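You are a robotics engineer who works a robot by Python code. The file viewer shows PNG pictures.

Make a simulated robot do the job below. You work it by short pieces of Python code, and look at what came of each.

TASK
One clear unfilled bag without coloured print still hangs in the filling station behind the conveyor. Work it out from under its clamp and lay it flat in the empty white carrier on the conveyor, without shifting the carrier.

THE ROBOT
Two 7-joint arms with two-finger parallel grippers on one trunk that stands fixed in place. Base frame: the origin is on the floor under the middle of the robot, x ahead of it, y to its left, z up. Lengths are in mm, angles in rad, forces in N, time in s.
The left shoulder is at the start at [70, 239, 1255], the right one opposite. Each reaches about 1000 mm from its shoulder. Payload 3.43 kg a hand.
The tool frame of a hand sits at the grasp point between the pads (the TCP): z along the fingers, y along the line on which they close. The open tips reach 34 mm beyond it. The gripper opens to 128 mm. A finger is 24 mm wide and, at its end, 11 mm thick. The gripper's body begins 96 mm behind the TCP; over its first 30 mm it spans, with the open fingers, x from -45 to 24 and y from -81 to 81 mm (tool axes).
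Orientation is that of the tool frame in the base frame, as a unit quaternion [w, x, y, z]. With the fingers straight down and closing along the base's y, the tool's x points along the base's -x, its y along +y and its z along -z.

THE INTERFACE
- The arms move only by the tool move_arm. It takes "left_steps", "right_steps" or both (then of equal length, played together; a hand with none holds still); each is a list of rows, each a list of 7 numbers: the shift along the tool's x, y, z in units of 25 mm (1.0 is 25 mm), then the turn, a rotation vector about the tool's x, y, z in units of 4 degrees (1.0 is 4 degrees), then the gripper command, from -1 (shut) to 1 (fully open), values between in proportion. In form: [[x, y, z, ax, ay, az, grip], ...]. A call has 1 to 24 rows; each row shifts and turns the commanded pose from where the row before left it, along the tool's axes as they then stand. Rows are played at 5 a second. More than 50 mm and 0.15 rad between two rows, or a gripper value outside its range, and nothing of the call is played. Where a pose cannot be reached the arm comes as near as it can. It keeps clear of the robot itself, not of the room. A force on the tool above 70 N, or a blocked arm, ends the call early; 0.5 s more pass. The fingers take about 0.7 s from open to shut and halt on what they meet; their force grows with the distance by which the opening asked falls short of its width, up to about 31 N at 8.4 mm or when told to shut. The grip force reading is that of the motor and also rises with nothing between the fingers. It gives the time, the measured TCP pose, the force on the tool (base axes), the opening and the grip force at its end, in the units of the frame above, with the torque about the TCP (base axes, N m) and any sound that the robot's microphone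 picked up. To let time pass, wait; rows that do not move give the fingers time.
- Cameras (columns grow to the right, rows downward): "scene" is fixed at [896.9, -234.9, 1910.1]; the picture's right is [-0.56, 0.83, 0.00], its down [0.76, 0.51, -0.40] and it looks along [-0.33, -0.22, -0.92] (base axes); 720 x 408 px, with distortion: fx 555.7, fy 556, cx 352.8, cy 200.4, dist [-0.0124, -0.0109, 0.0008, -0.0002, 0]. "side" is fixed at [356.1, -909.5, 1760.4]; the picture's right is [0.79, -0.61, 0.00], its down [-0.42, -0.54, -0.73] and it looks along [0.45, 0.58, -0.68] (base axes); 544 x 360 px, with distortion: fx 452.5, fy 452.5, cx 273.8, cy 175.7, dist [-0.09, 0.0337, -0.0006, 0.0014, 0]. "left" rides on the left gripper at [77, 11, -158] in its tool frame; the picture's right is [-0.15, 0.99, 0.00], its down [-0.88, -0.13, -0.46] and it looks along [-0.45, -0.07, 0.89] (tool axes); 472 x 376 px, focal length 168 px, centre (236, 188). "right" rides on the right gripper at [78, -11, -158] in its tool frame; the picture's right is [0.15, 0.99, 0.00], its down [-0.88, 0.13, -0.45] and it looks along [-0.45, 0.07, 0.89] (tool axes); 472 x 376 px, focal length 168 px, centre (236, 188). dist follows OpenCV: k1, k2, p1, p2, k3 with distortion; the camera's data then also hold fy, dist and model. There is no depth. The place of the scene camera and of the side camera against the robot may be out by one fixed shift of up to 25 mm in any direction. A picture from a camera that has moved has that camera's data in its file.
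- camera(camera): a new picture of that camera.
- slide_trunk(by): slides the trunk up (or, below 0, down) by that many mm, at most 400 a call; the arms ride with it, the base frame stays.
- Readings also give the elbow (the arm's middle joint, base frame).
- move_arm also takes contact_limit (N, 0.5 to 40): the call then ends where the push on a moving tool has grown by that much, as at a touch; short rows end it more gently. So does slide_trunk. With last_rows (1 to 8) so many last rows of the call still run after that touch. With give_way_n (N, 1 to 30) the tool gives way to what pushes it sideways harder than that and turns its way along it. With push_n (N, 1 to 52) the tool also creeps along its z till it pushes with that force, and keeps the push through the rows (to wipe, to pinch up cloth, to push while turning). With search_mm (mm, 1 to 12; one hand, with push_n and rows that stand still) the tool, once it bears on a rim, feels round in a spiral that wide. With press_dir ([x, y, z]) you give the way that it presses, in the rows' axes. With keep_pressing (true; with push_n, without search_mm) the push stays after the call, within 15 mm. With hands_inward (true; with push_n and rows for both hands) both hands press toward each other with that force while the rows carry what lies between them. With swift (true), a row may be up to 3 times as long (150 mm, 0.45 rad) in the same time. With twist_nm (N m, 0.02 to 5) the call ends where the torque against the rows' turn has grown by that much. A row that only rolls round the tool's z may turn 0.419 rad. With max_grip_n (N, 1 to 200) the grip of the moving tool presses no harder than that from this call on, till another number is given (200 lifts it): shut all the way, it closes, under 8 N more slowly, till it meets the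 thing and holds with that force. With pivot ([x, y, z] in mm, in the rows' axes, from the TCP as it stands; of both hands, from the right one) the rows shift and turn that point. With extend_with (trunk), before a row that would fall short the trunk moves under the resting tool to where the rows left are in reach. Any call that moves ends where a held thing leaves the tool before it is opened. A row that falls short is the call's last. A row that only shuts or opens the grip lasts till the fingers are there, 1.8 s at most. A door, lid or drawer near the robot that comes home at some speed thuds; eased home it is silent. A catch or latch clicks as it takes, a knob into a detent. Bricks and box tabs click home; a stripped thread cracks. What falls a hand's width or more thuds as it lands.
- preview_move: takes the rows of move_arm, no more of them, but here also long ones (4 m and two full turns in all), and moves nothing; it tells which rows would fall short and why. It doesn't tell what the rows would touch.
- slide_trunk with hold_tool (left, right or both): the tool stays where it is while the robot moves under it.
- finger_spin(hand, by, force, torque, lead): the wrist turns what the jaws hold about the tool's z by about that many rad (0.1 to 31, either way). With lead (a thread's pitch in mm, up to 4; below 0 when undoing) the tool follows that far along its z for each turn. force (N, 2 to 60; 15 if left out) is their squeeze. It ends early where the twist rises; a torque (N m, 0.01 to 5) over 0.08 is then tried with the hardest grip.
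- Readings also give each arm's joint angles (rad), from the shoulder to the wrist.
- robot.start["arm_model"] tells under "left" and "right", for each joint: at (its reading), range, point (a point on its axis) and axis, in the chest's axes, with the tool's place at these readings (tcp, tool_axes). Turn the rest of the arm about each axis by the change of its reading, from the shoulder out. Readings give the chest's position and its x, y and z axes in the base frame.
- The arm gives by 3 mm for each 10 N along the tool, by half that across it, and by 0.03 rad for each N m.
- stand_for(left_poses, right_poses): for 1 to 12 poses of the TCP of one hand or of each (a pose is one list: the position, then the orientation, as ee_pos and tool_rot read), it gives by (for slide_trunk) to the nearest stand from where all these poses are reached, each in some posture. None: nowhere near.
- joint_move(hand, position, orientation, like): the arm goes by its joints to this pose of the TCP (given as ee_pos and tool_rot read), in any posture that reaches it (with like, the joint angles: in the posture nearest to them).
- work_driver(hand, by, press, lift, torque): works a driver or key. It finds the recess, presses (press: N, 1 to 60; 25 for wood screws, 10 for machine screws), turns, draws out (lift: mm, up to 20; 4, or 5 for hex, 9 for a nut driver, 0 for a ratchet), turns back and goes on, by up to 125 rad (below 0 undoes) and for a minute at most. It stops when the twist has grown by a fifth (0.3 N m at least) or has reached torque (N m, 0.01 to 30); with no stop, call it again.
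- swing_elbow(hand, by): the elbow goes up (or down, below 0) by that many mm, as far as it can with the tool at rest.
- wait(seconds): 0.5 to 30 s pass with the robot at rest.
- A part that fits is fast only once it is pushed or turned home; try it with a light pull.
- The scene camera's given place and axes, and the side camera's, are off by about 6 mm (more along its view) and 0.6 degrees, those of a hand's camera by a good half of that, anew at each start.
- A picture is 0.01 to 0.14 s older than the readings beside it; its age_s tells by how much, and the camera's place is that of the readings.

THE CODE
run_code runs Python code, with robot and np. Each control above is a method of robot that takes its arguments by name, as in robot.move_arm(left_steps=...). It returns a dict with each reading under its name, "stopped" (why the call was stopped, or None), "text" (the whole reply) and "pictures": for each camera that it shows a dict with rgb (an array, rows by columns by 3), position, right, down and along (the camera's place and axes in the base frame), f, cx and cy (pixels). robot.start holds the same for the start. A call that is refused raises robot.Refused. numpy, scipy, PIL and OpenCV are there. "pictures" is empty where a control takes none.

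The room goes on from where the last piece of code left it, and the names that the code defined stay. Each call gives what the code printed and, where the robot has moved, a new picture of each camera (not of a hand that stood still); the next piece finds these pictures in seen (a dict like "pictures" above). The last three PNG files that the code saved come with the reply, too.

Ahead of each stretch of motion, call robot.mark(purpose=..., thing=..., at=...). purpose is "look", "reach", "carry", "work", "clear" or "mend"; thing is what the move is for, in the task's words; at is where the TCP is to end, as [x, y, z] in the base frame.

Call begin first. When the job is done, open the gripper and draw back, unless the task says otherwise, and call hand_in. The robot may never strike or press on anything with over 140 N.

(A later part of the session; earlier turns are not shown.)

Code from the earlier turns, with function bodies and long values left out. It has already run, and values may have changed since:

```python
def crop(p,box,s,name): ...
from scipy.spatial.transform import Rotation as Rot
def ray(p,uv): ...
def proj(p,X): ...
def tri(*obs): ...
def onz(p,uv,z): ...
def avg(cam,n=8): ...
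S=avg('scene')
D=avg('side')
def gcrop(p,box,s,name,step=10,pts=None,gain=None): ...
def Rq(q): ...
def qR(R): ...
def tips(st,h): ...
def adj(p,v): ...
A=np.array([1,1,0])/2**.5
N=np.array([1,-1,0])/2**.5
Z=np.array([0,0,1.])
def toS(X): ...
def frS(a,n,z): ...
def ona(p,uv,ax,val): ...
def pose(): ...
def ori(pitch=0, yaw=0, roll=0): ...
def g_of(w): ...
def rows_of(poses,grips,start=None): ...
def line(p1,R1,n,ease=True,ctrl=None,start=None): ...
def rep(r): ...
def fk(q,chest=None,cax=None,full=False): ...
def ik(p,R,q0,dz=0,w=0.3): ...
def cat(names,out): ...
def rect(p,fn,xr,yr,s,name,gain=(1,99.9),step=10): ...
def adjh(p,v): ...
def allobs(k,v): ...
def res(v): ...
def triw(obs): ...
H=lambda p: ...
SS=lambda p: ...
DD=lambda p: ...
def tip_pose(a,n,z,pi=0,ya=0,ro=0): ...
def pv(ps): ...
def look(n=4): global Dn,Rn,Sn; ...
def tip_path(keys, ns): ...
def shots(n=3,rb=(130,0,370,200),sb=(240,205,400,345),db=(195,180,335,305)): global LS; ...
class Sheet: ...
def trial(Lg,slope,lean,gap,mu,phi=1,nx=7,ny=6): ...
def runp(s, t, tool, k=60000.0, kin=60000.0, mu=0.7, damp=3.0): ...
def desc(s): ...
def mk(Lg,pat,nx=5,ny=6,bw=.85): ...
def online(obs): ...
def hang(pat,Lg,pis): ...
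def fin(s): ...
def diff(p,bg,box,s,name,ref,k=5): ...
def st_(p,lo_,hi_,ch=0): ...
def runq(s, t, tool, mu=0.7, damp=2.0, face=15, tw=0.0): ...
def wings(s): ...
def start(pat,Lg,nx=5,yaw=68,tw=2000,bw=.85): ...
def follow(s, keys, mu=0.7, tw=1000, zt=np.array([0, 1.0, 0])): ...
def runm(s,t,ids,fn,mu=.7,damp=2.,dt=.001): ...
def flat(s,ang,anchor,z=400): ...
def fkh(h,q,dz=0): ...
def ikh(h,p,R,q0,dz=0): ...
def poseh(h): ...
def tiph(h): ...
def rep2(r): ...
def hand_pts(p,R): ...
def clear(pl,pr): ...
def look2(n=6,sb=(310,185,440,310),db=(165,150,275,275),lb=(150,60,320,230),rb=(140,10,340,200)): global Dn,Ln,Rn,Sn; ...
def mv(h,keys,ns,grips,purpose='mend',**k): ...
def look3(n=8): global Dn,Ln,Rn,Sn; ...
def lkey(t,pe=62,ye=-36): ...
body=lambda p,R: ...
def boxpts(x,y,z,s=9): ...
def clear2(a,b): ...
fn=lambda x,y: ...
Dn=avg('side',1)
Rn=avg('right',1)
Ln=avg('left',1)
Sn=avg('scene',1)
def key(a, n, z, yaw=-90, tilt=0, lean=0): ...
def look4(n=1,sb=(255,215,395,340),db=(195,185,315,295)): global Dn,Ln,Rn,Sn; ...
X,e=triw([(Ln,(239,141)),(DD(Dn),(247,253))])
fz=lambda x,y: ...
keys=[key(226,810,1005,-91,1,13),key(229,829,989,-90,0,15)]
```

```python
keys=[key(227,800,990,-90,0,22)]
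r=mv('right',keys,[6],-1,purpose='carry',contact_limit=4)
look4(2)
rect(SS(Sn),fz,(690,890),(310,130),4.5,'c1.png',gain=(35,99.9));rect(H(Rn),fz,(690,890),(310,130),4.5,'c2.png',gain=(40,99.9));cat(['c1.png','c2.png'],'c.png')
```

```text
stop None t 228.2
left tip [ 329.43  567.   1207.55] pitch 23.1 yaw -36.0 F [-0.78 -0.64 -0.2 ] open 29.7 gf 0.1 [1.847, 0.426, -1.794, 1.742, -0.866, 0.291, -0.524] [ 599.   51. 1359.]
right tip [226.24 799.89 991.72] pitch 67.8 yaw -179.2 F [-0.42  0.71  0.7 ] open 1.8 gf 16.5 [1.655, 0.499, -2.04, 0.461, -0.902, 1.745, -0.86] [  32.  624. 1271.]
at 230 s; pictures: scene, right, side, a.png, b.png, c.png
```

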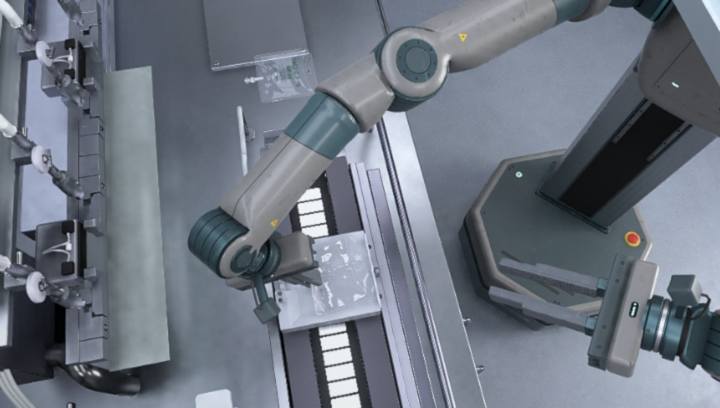

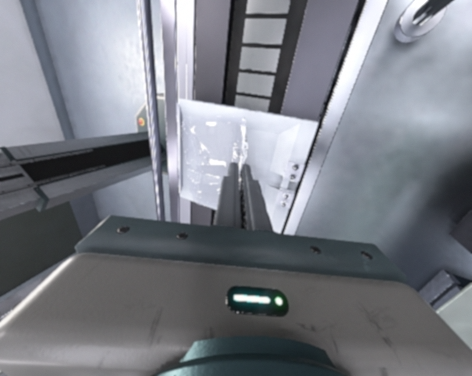

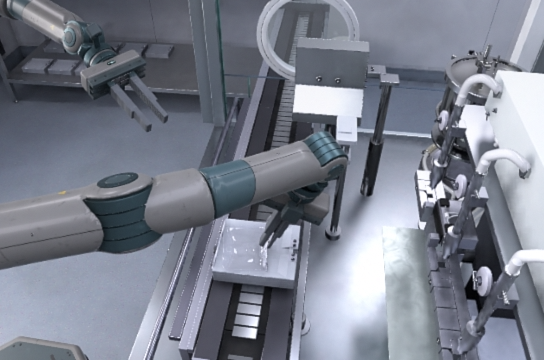

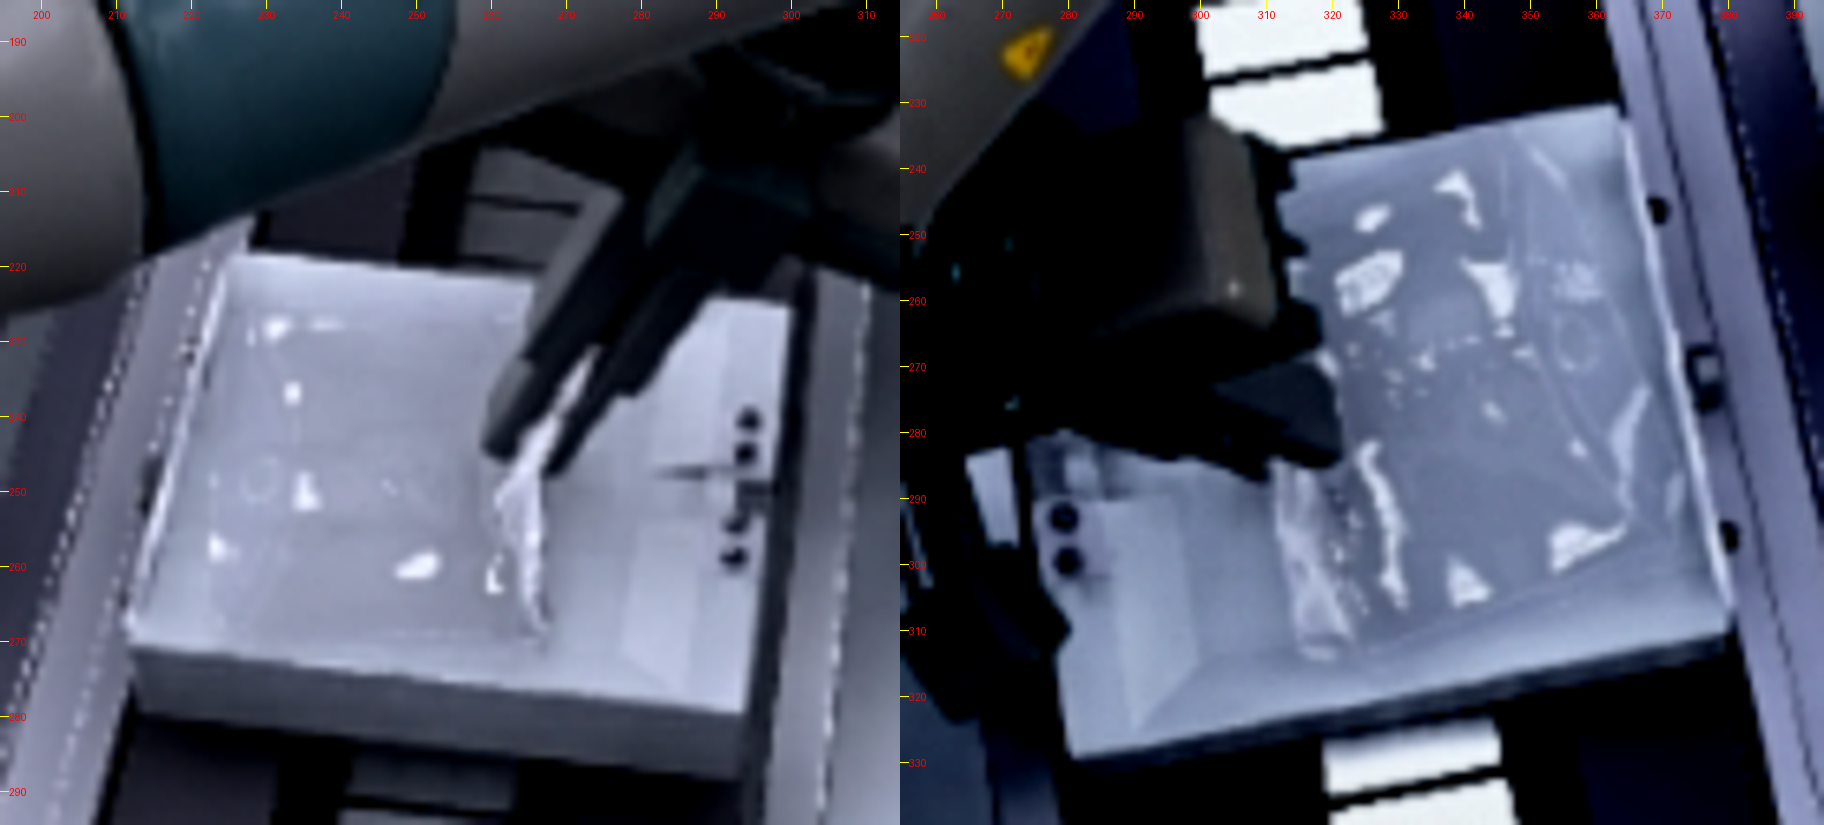

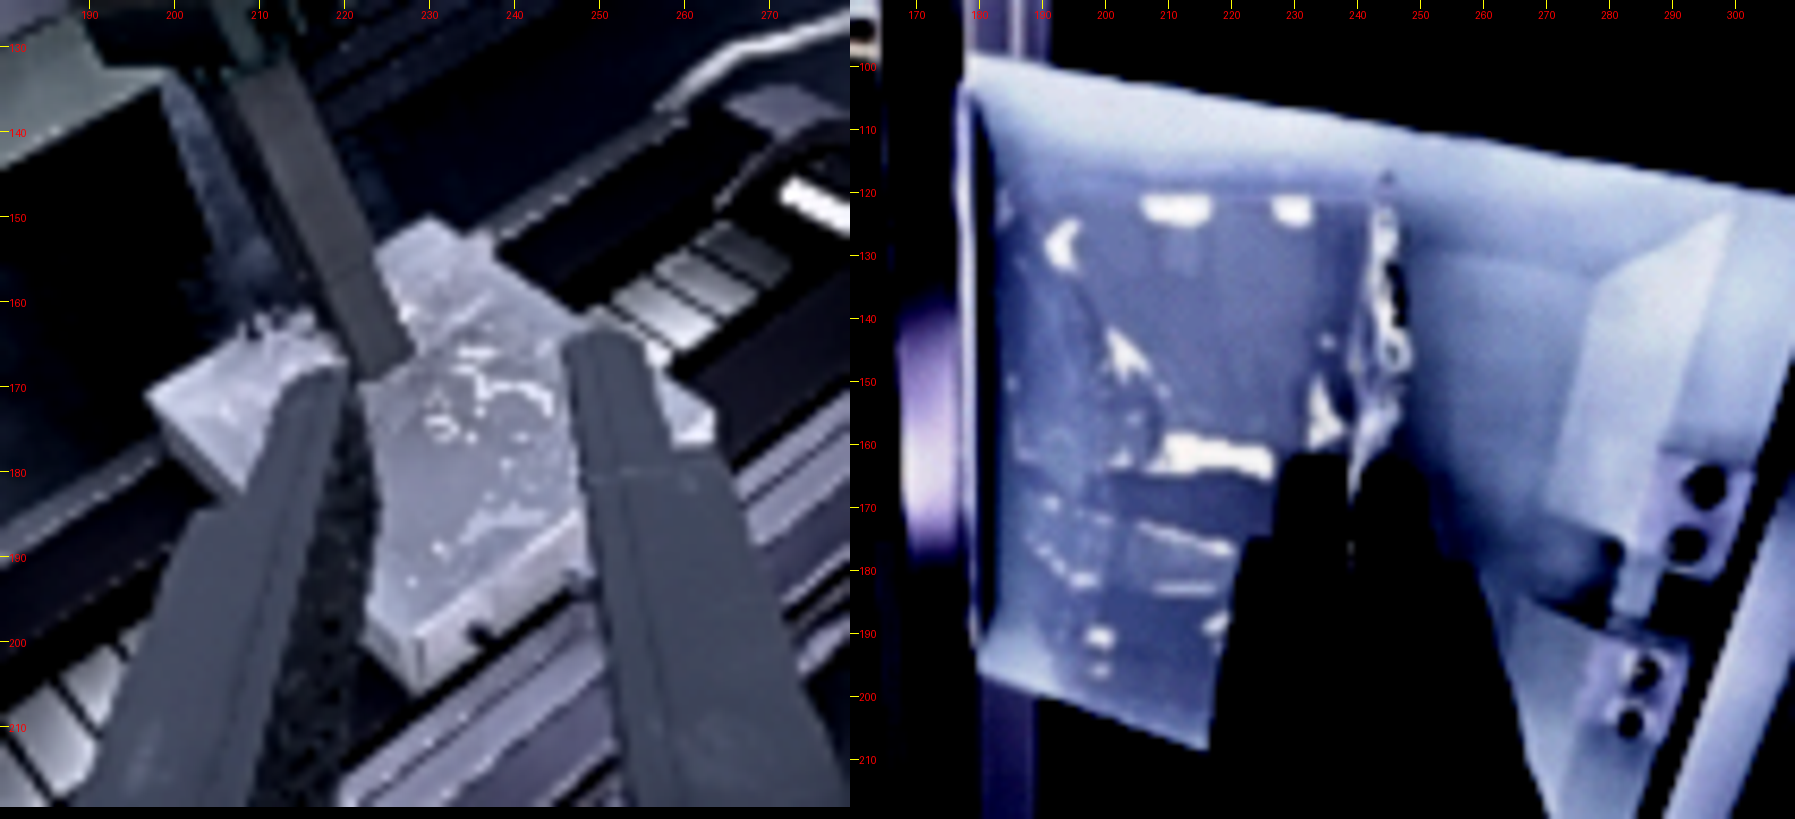

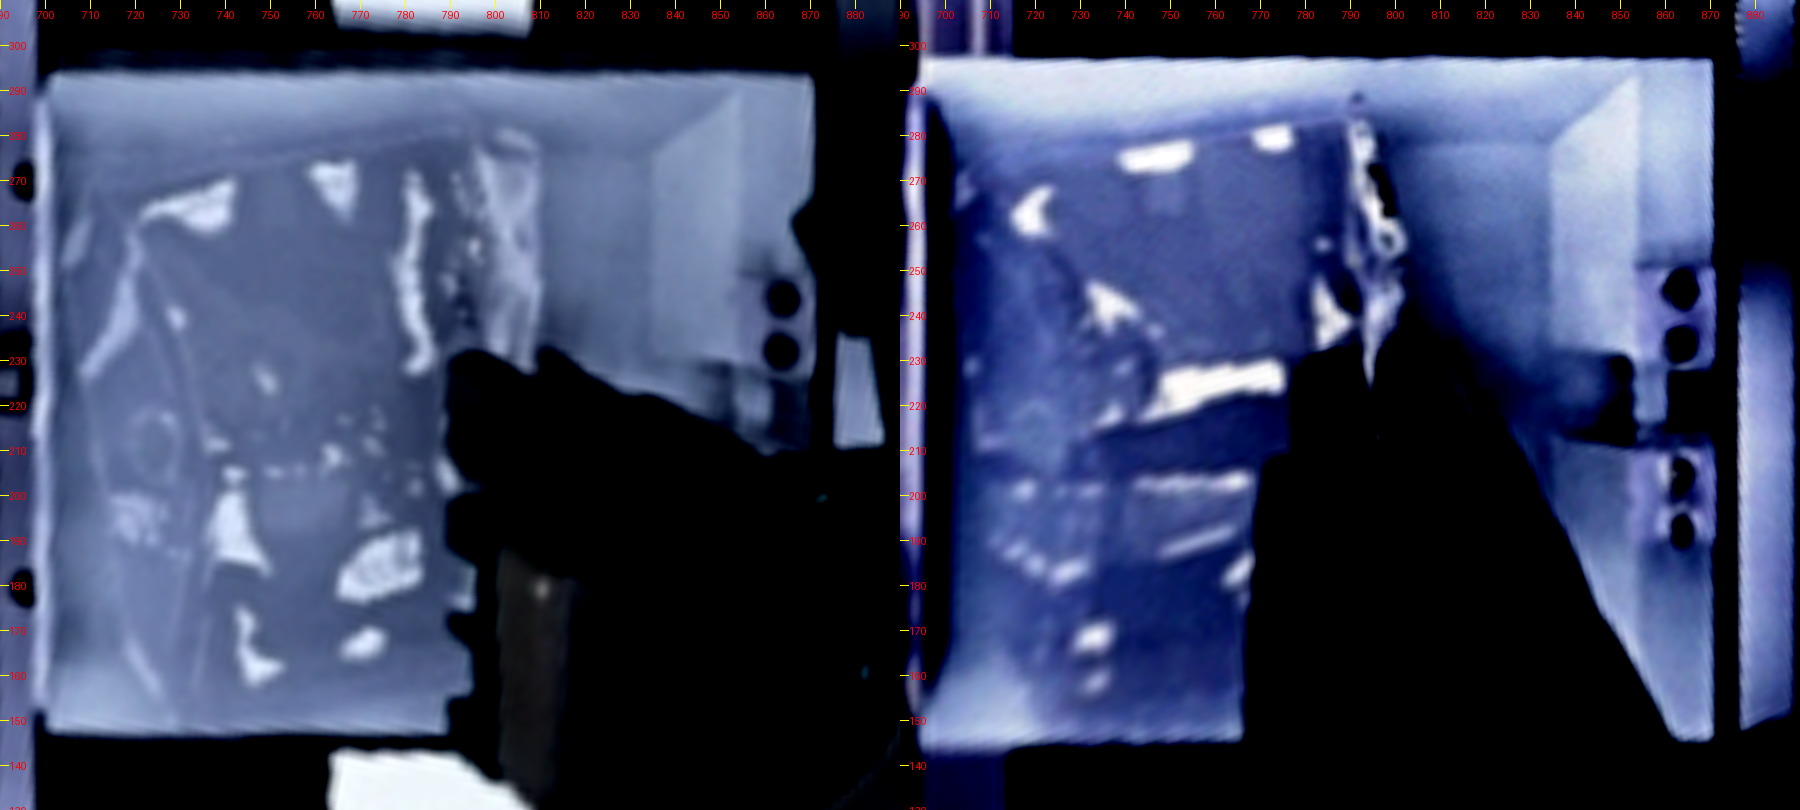

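```python
k1=[key(225,802,990,-101,0,20)]
k2=[key(225,809,993,-101,0,19),key(224,817,997,-101,0,18),key(223,841,1020,-99,0,13),key(222,855,1062,-96,0,8)]
r=mv('right',k1,[5],-1,purpose='carry')
S1=avg('scene',1)
r=mv('right',k2,[2,2,4,4],[g_of(14),g_of(24),g_of(34)]+[g_of(42)]*9,purpose='clear')
look4(3)
rect(SS(S1),fz,(690,890),(310,130),3.2,'c0.png',gain=(35,99.9));rect(SS(Sn),fz,(690,890),(310,130),3.2,'c1.png',gain=(35,99.9));rect(H(Rn),fz,(690,890),(310,130),3.2,'c2.png',gain=(40,99.9));cat(['c0.png','c1.png','c2.png'],'c.png')
```

```text
stop None t 235.2
left tip [ 329.65  567.05 1207.25] pitch 23.3 yaw -36.2 F [ 0.28 -0.   -0.3 ] open 29.7 gf 0.2 [1.847, 0.426, -1.794, 1.742, -0.866, 0.291, -0.524] [ 599.   51. 1359.]
right tip [226.49 799.26 989.91] pitch 69.7 yaw 178.9 F [0.28 0.28 0.1 ] open 1.8 gf 15.7 [1.689, 0.553, -2.058, 0.6, -0.909, 1.667, -0.609] [   6.  630. 1288.]
stop None t 238.7
left tip [ 329.72  567.12 1207.25] pitch 23.3 yaw -36.2 F [-0.14  0.85 -0.5 ] open 29.7 gf 0.1 [1.847, 0.426, -1.794, 1.742, -0.866, 0.291, -0.524] [ 599.   51. 1359.]
right tip [ 220.99  855.62 1061.49] pitch 82.5 yaw 179.8 F [ 0.78  0.49 -0.1 ] open 41.7 gf 0.2 [1.817, 0.546, -2.094, 0.597, -1.038, 1.623, -0.691] [   1.  624. 1332.]
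at 239 s; pictures: scene, right, side, a.png, b.png, c.png
```

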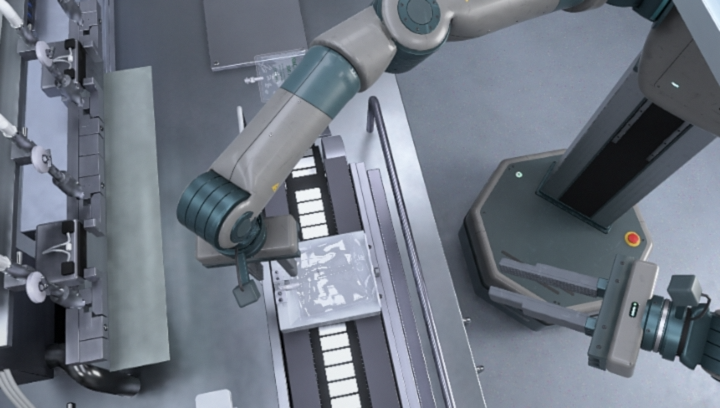

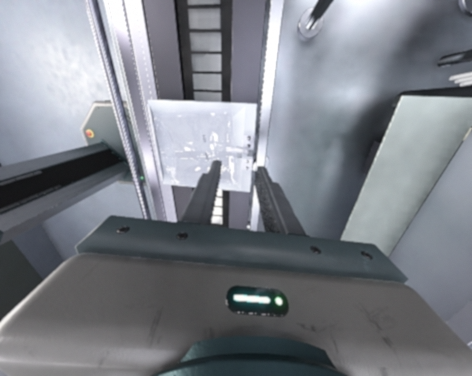

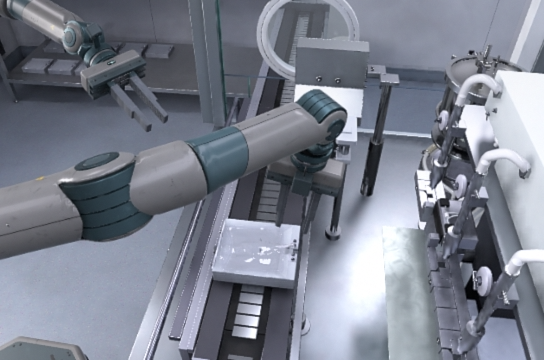

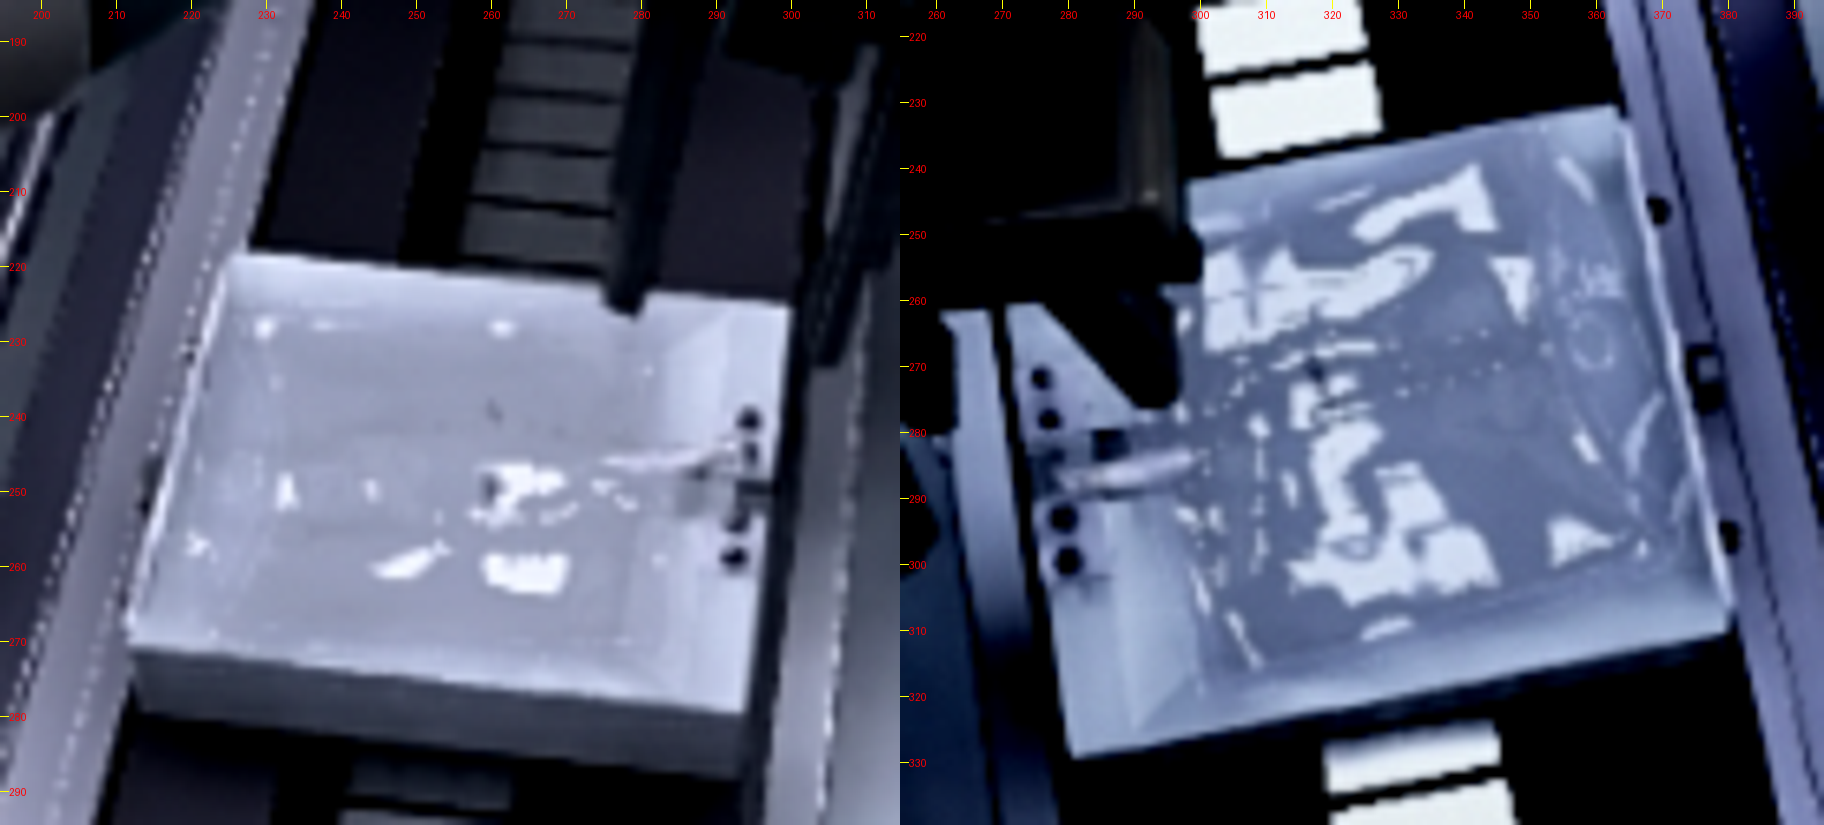

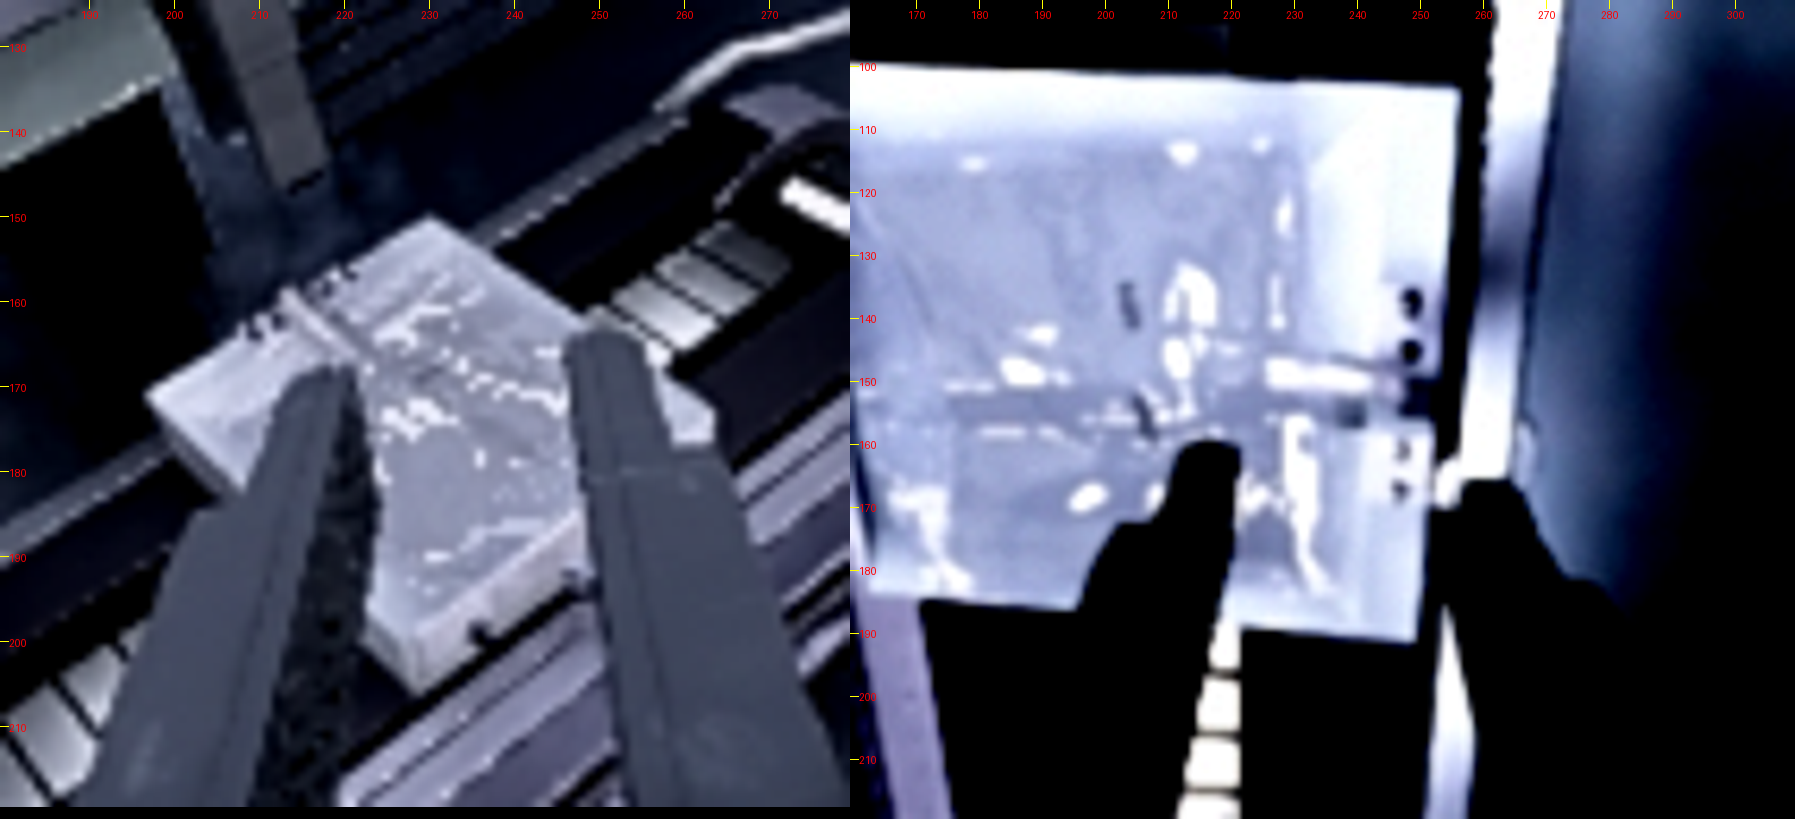

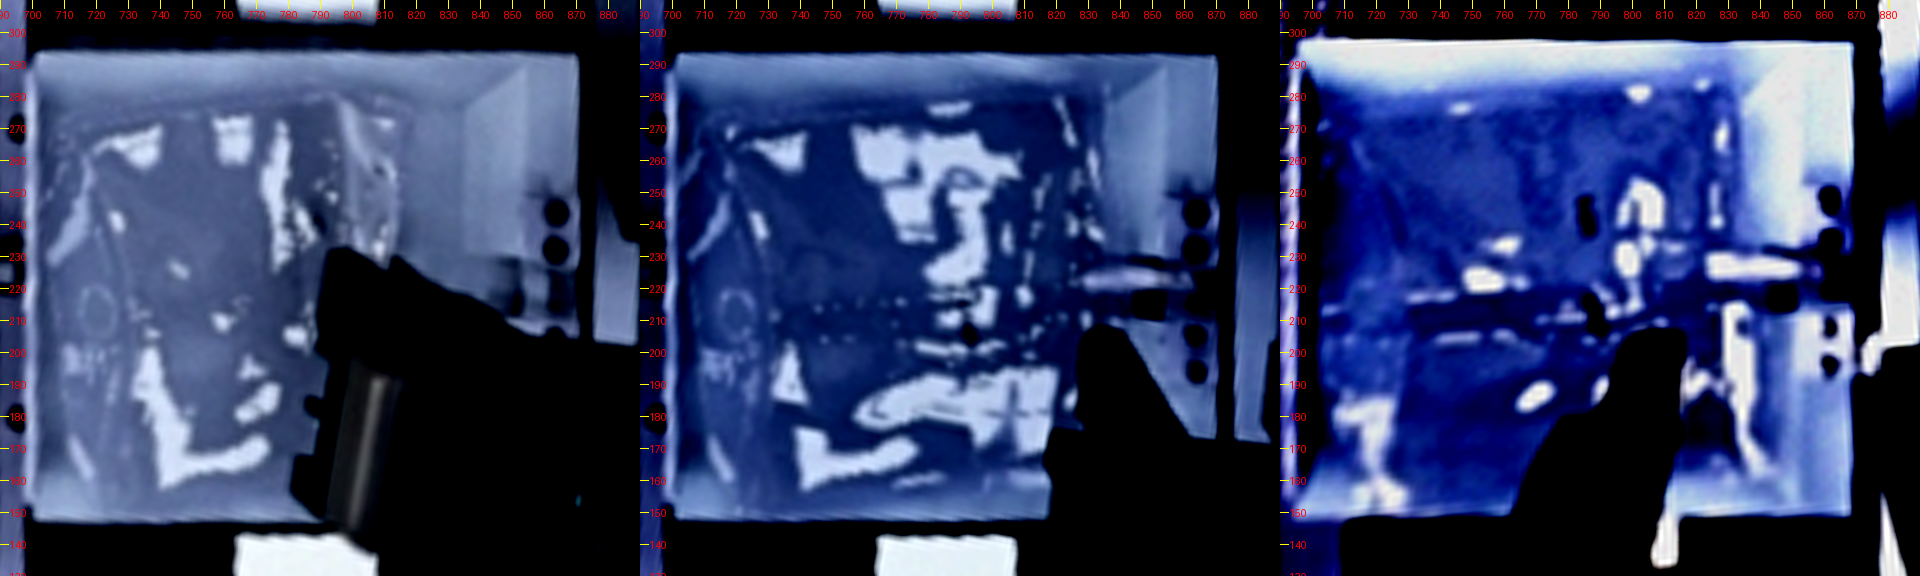

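```python
Dn=avg('side',16);Rn=avg('right',16);Ln=avg('left',12);Sn=avg('scene',16)
fz=lambda x,y:x*N+y*A+976*Z
rect(SS(Sn),fz,(690,890),(310,130),4.5,'c1.png',gain=(30,99));rect(H(Rn),fz,(690,890),(310,130),4.5,'c2.png',gain=(35,99.9));cat(['c1.png','c2.png'],'a.png')
diff(Dn,D,(195,195,315,305),7.5,'c1.png',(320,250,370,300),k=4);diff(Sn,S,(255,215,395,340),6.6,'c2.png',(190,300,240,350),k=4);cat(['c1.png','c2.png'],'b.png')
rect(DD(Dn),fz,(690,890),(310,130),4.5,'c1.png',gain=(35,99));gcrop(Ln,(185,135,275,215),11,'c2.png',gain=(30,100));cat(['c1.png','c2.png'],'c.png')
```

```text
at 239 s; pictures: a.png, b.png, c.png
```

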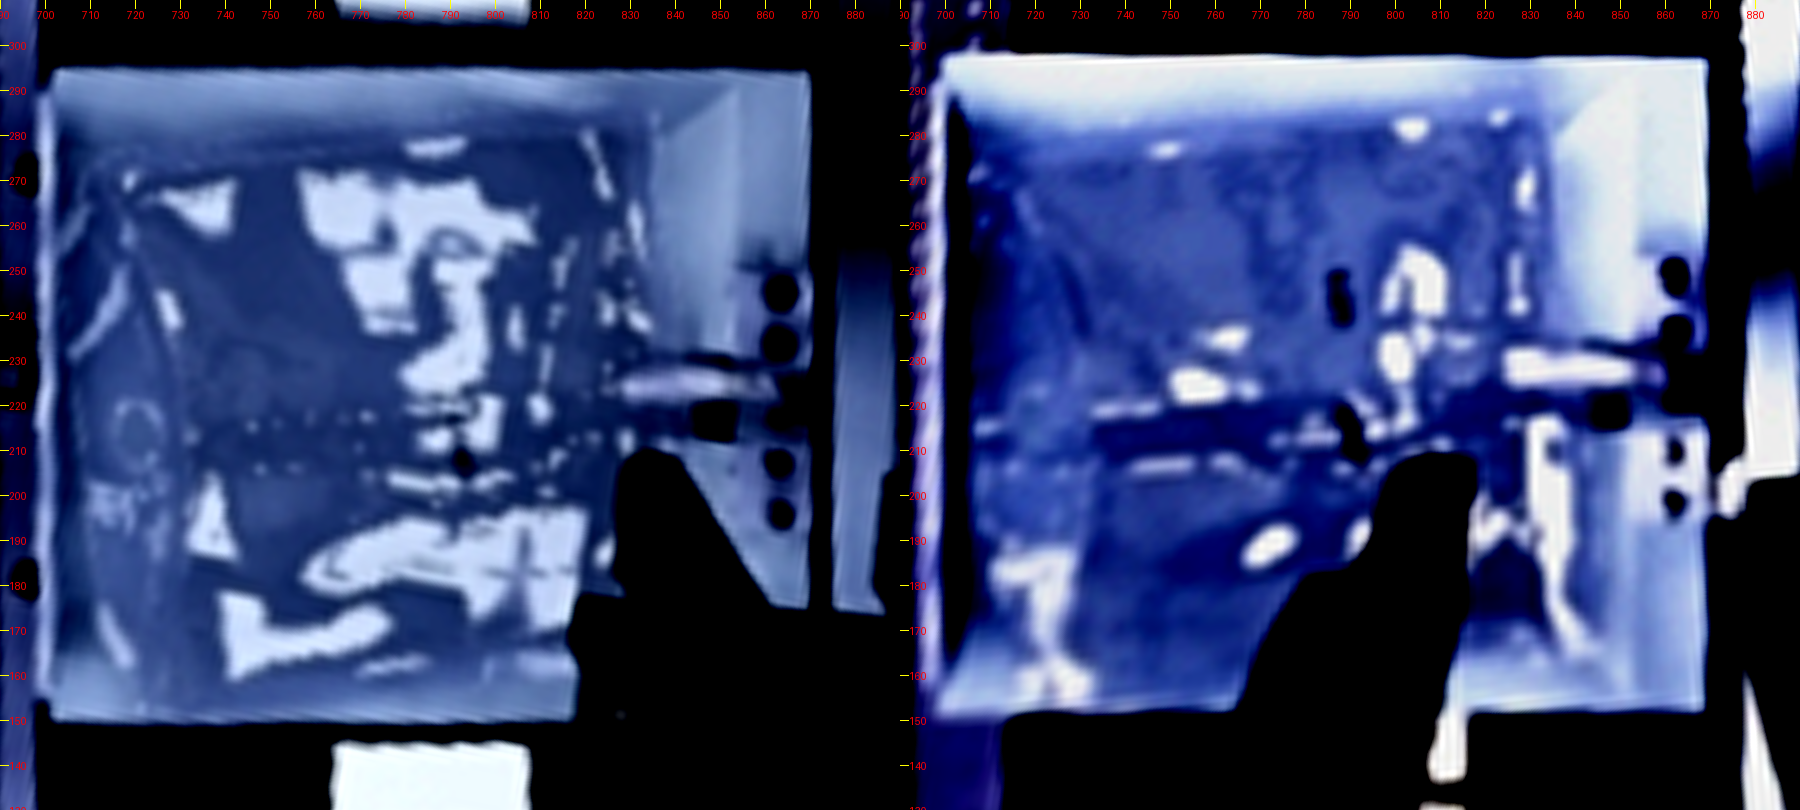

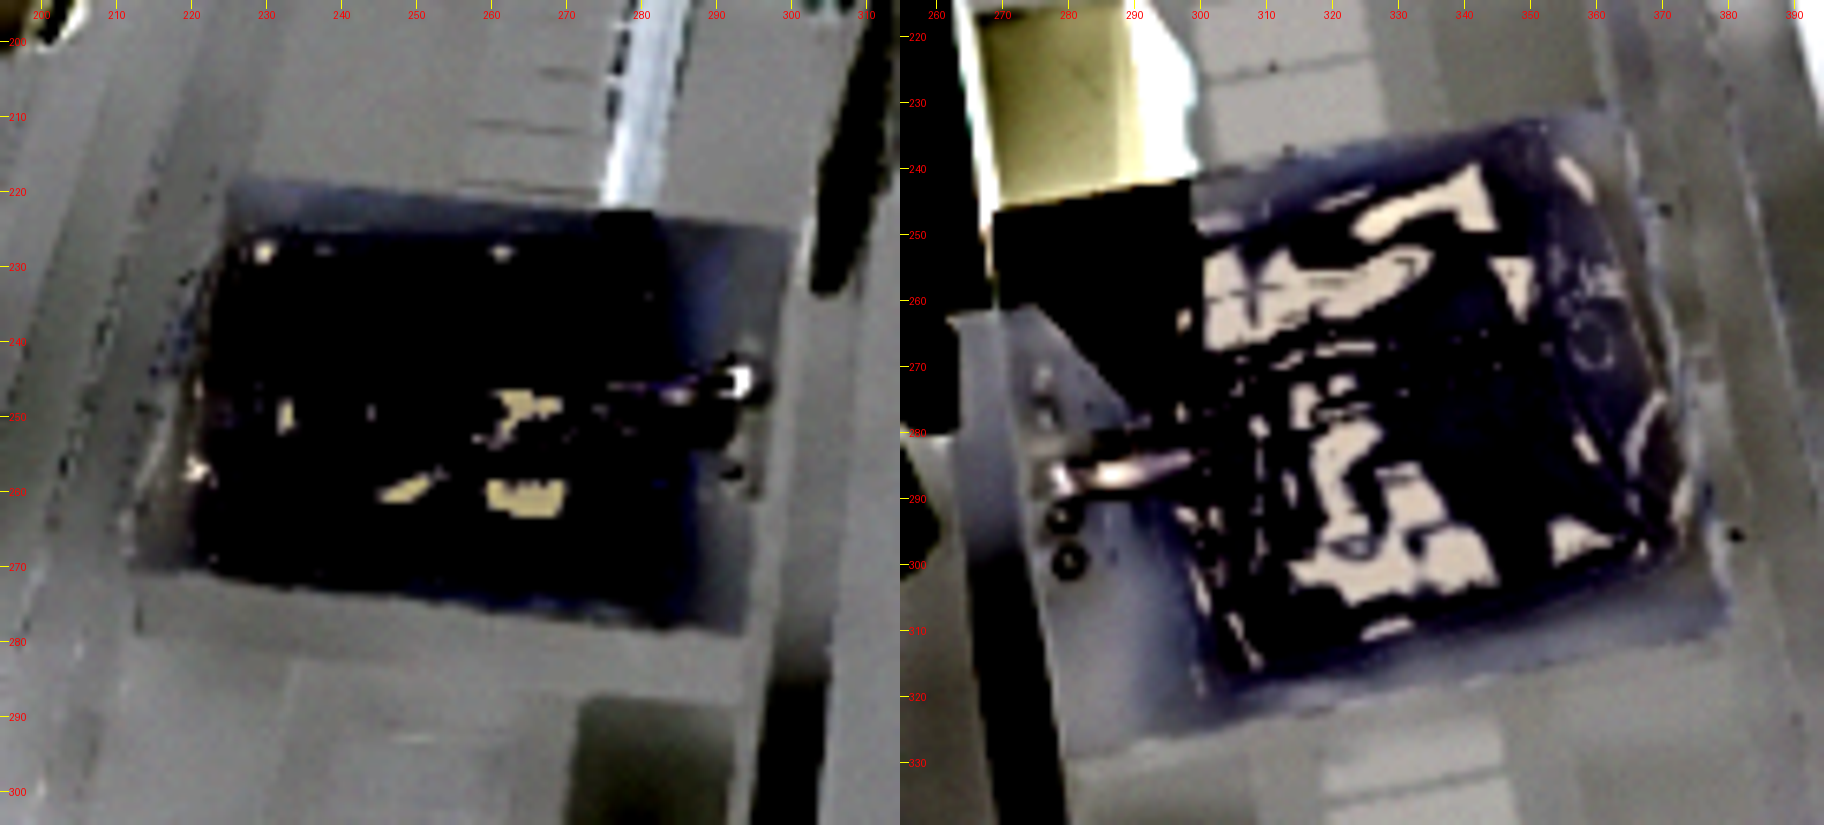

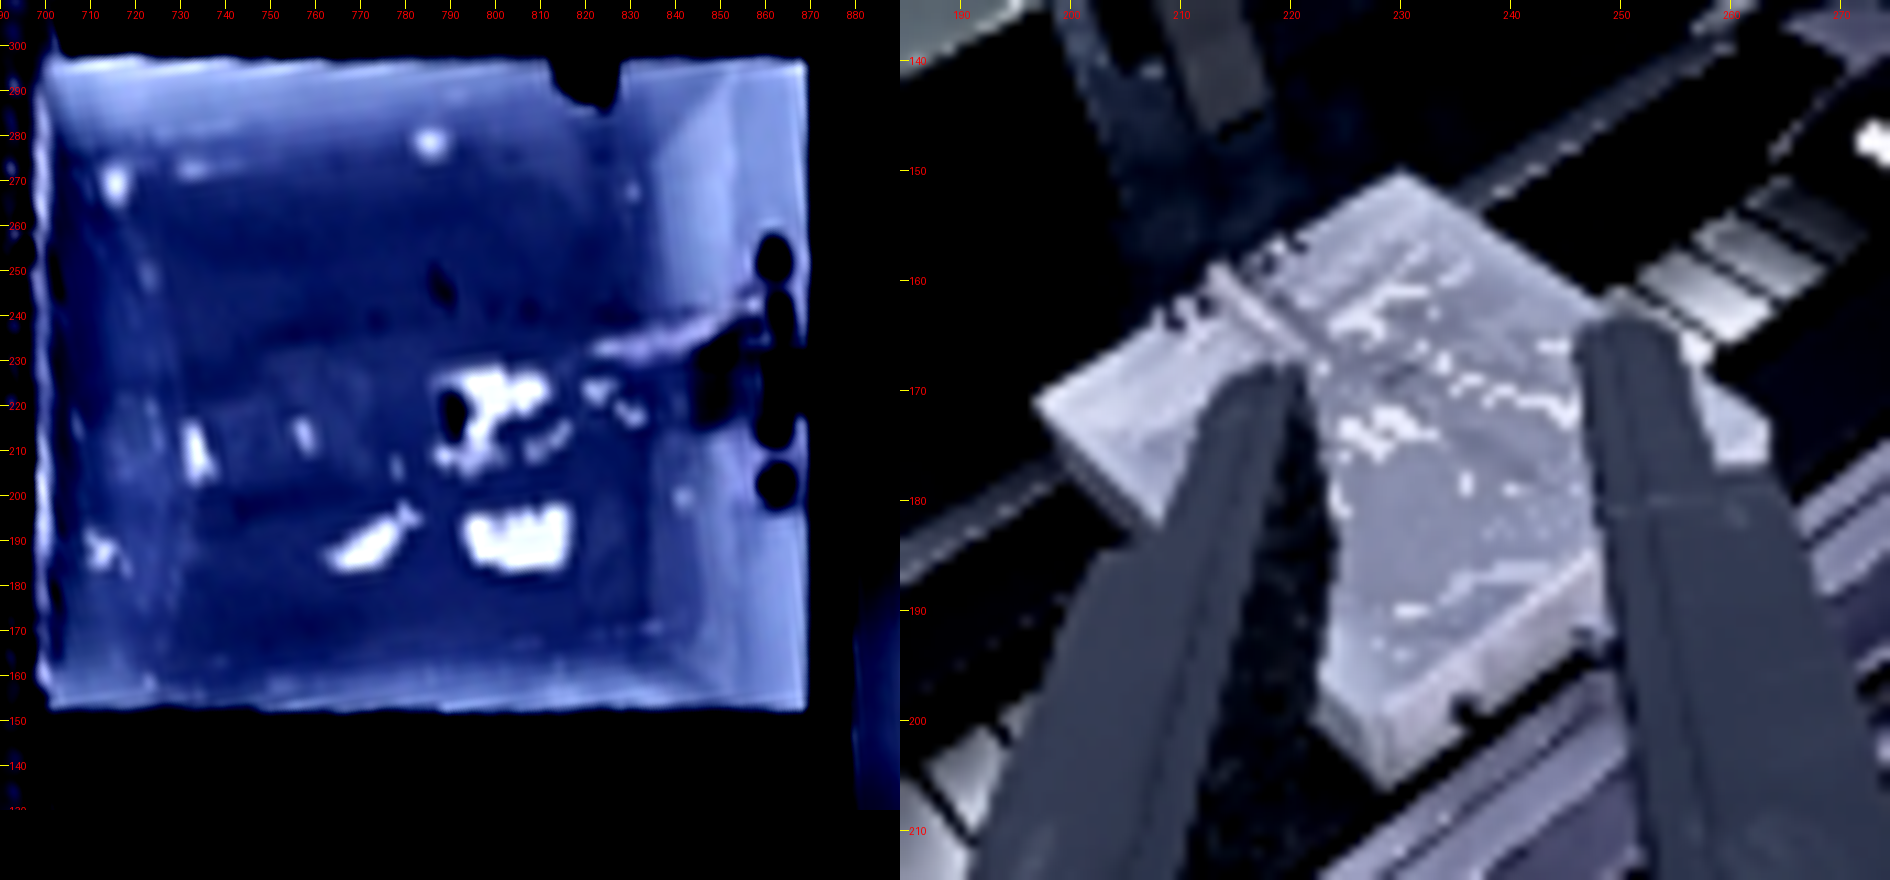

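```python
p1,R1=key(110,660,1200,-85,0,0)
st=poseh('right')
ps=line(p1,R1,12,ctrl=frS(215,830,1215),start=st)
gr=[min(1,g_of(42+15*(i+1))) for i in range(12)];gl=[min(1,g_of(30+15*(i+1))) for i in range(12)]
rows=rows_of(ps,gr,st);rowsl=[[0,0,0,0,0,0,float(g)] for g in gl]
print(robot.preview_move(right_steps=rows)['text'],min(clear2(poseh('left'),p) for p in ps))
robot.mark(purpose="clear",thing="clear unfilled bag",at=[float(x) for x in p1])
r=robot.move_arm(right_steps=rows,left_steps=rowsl);rep2(r)
Dn=avg('side',12);Sn=avg('scene',12)
gcrop(Dn,(195,195,315,305),7.5,'c1.png',gain=(10,100));gcrop(Sn,(255,215,395,340),6.6,'c2.png',gain=(30,100));cat(['c1.png','c2.png'],'a.png')
diff(Sn,S,(0,0,720,408),2,'b.png',(190,300,240,350),k=2);diff(Dn,D,(0,0,544,360),2.5,'c.png',(320,250,370,300),k=2)
```

```text
every row is in reach 218
stop None t 242.4
left tip [ 330.01  567.22 1206.53] pitch 23.0 yaw -36.1 F [ 0.   -0.14 -0.2 ] open 128.1 gf 0.0 [1.838, 0.429, -1.787, 1.738, -0.864, 0.297, -0.531] [ 600.   53. 1354.]
right tip [ 110.37  659.96 1199.8 ] pitch 89.7 yaw -83.2 F [-0.57  0.71  0.2 ] open 127.6 gf 0.0 [2.41, 0.967, -2.154, 1.775, -1.114, 1.628, -0.192] [-222.  592. 1442.]
at 242 s; pictures: scene, right, left, side, a.png, b.png, c.png
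```

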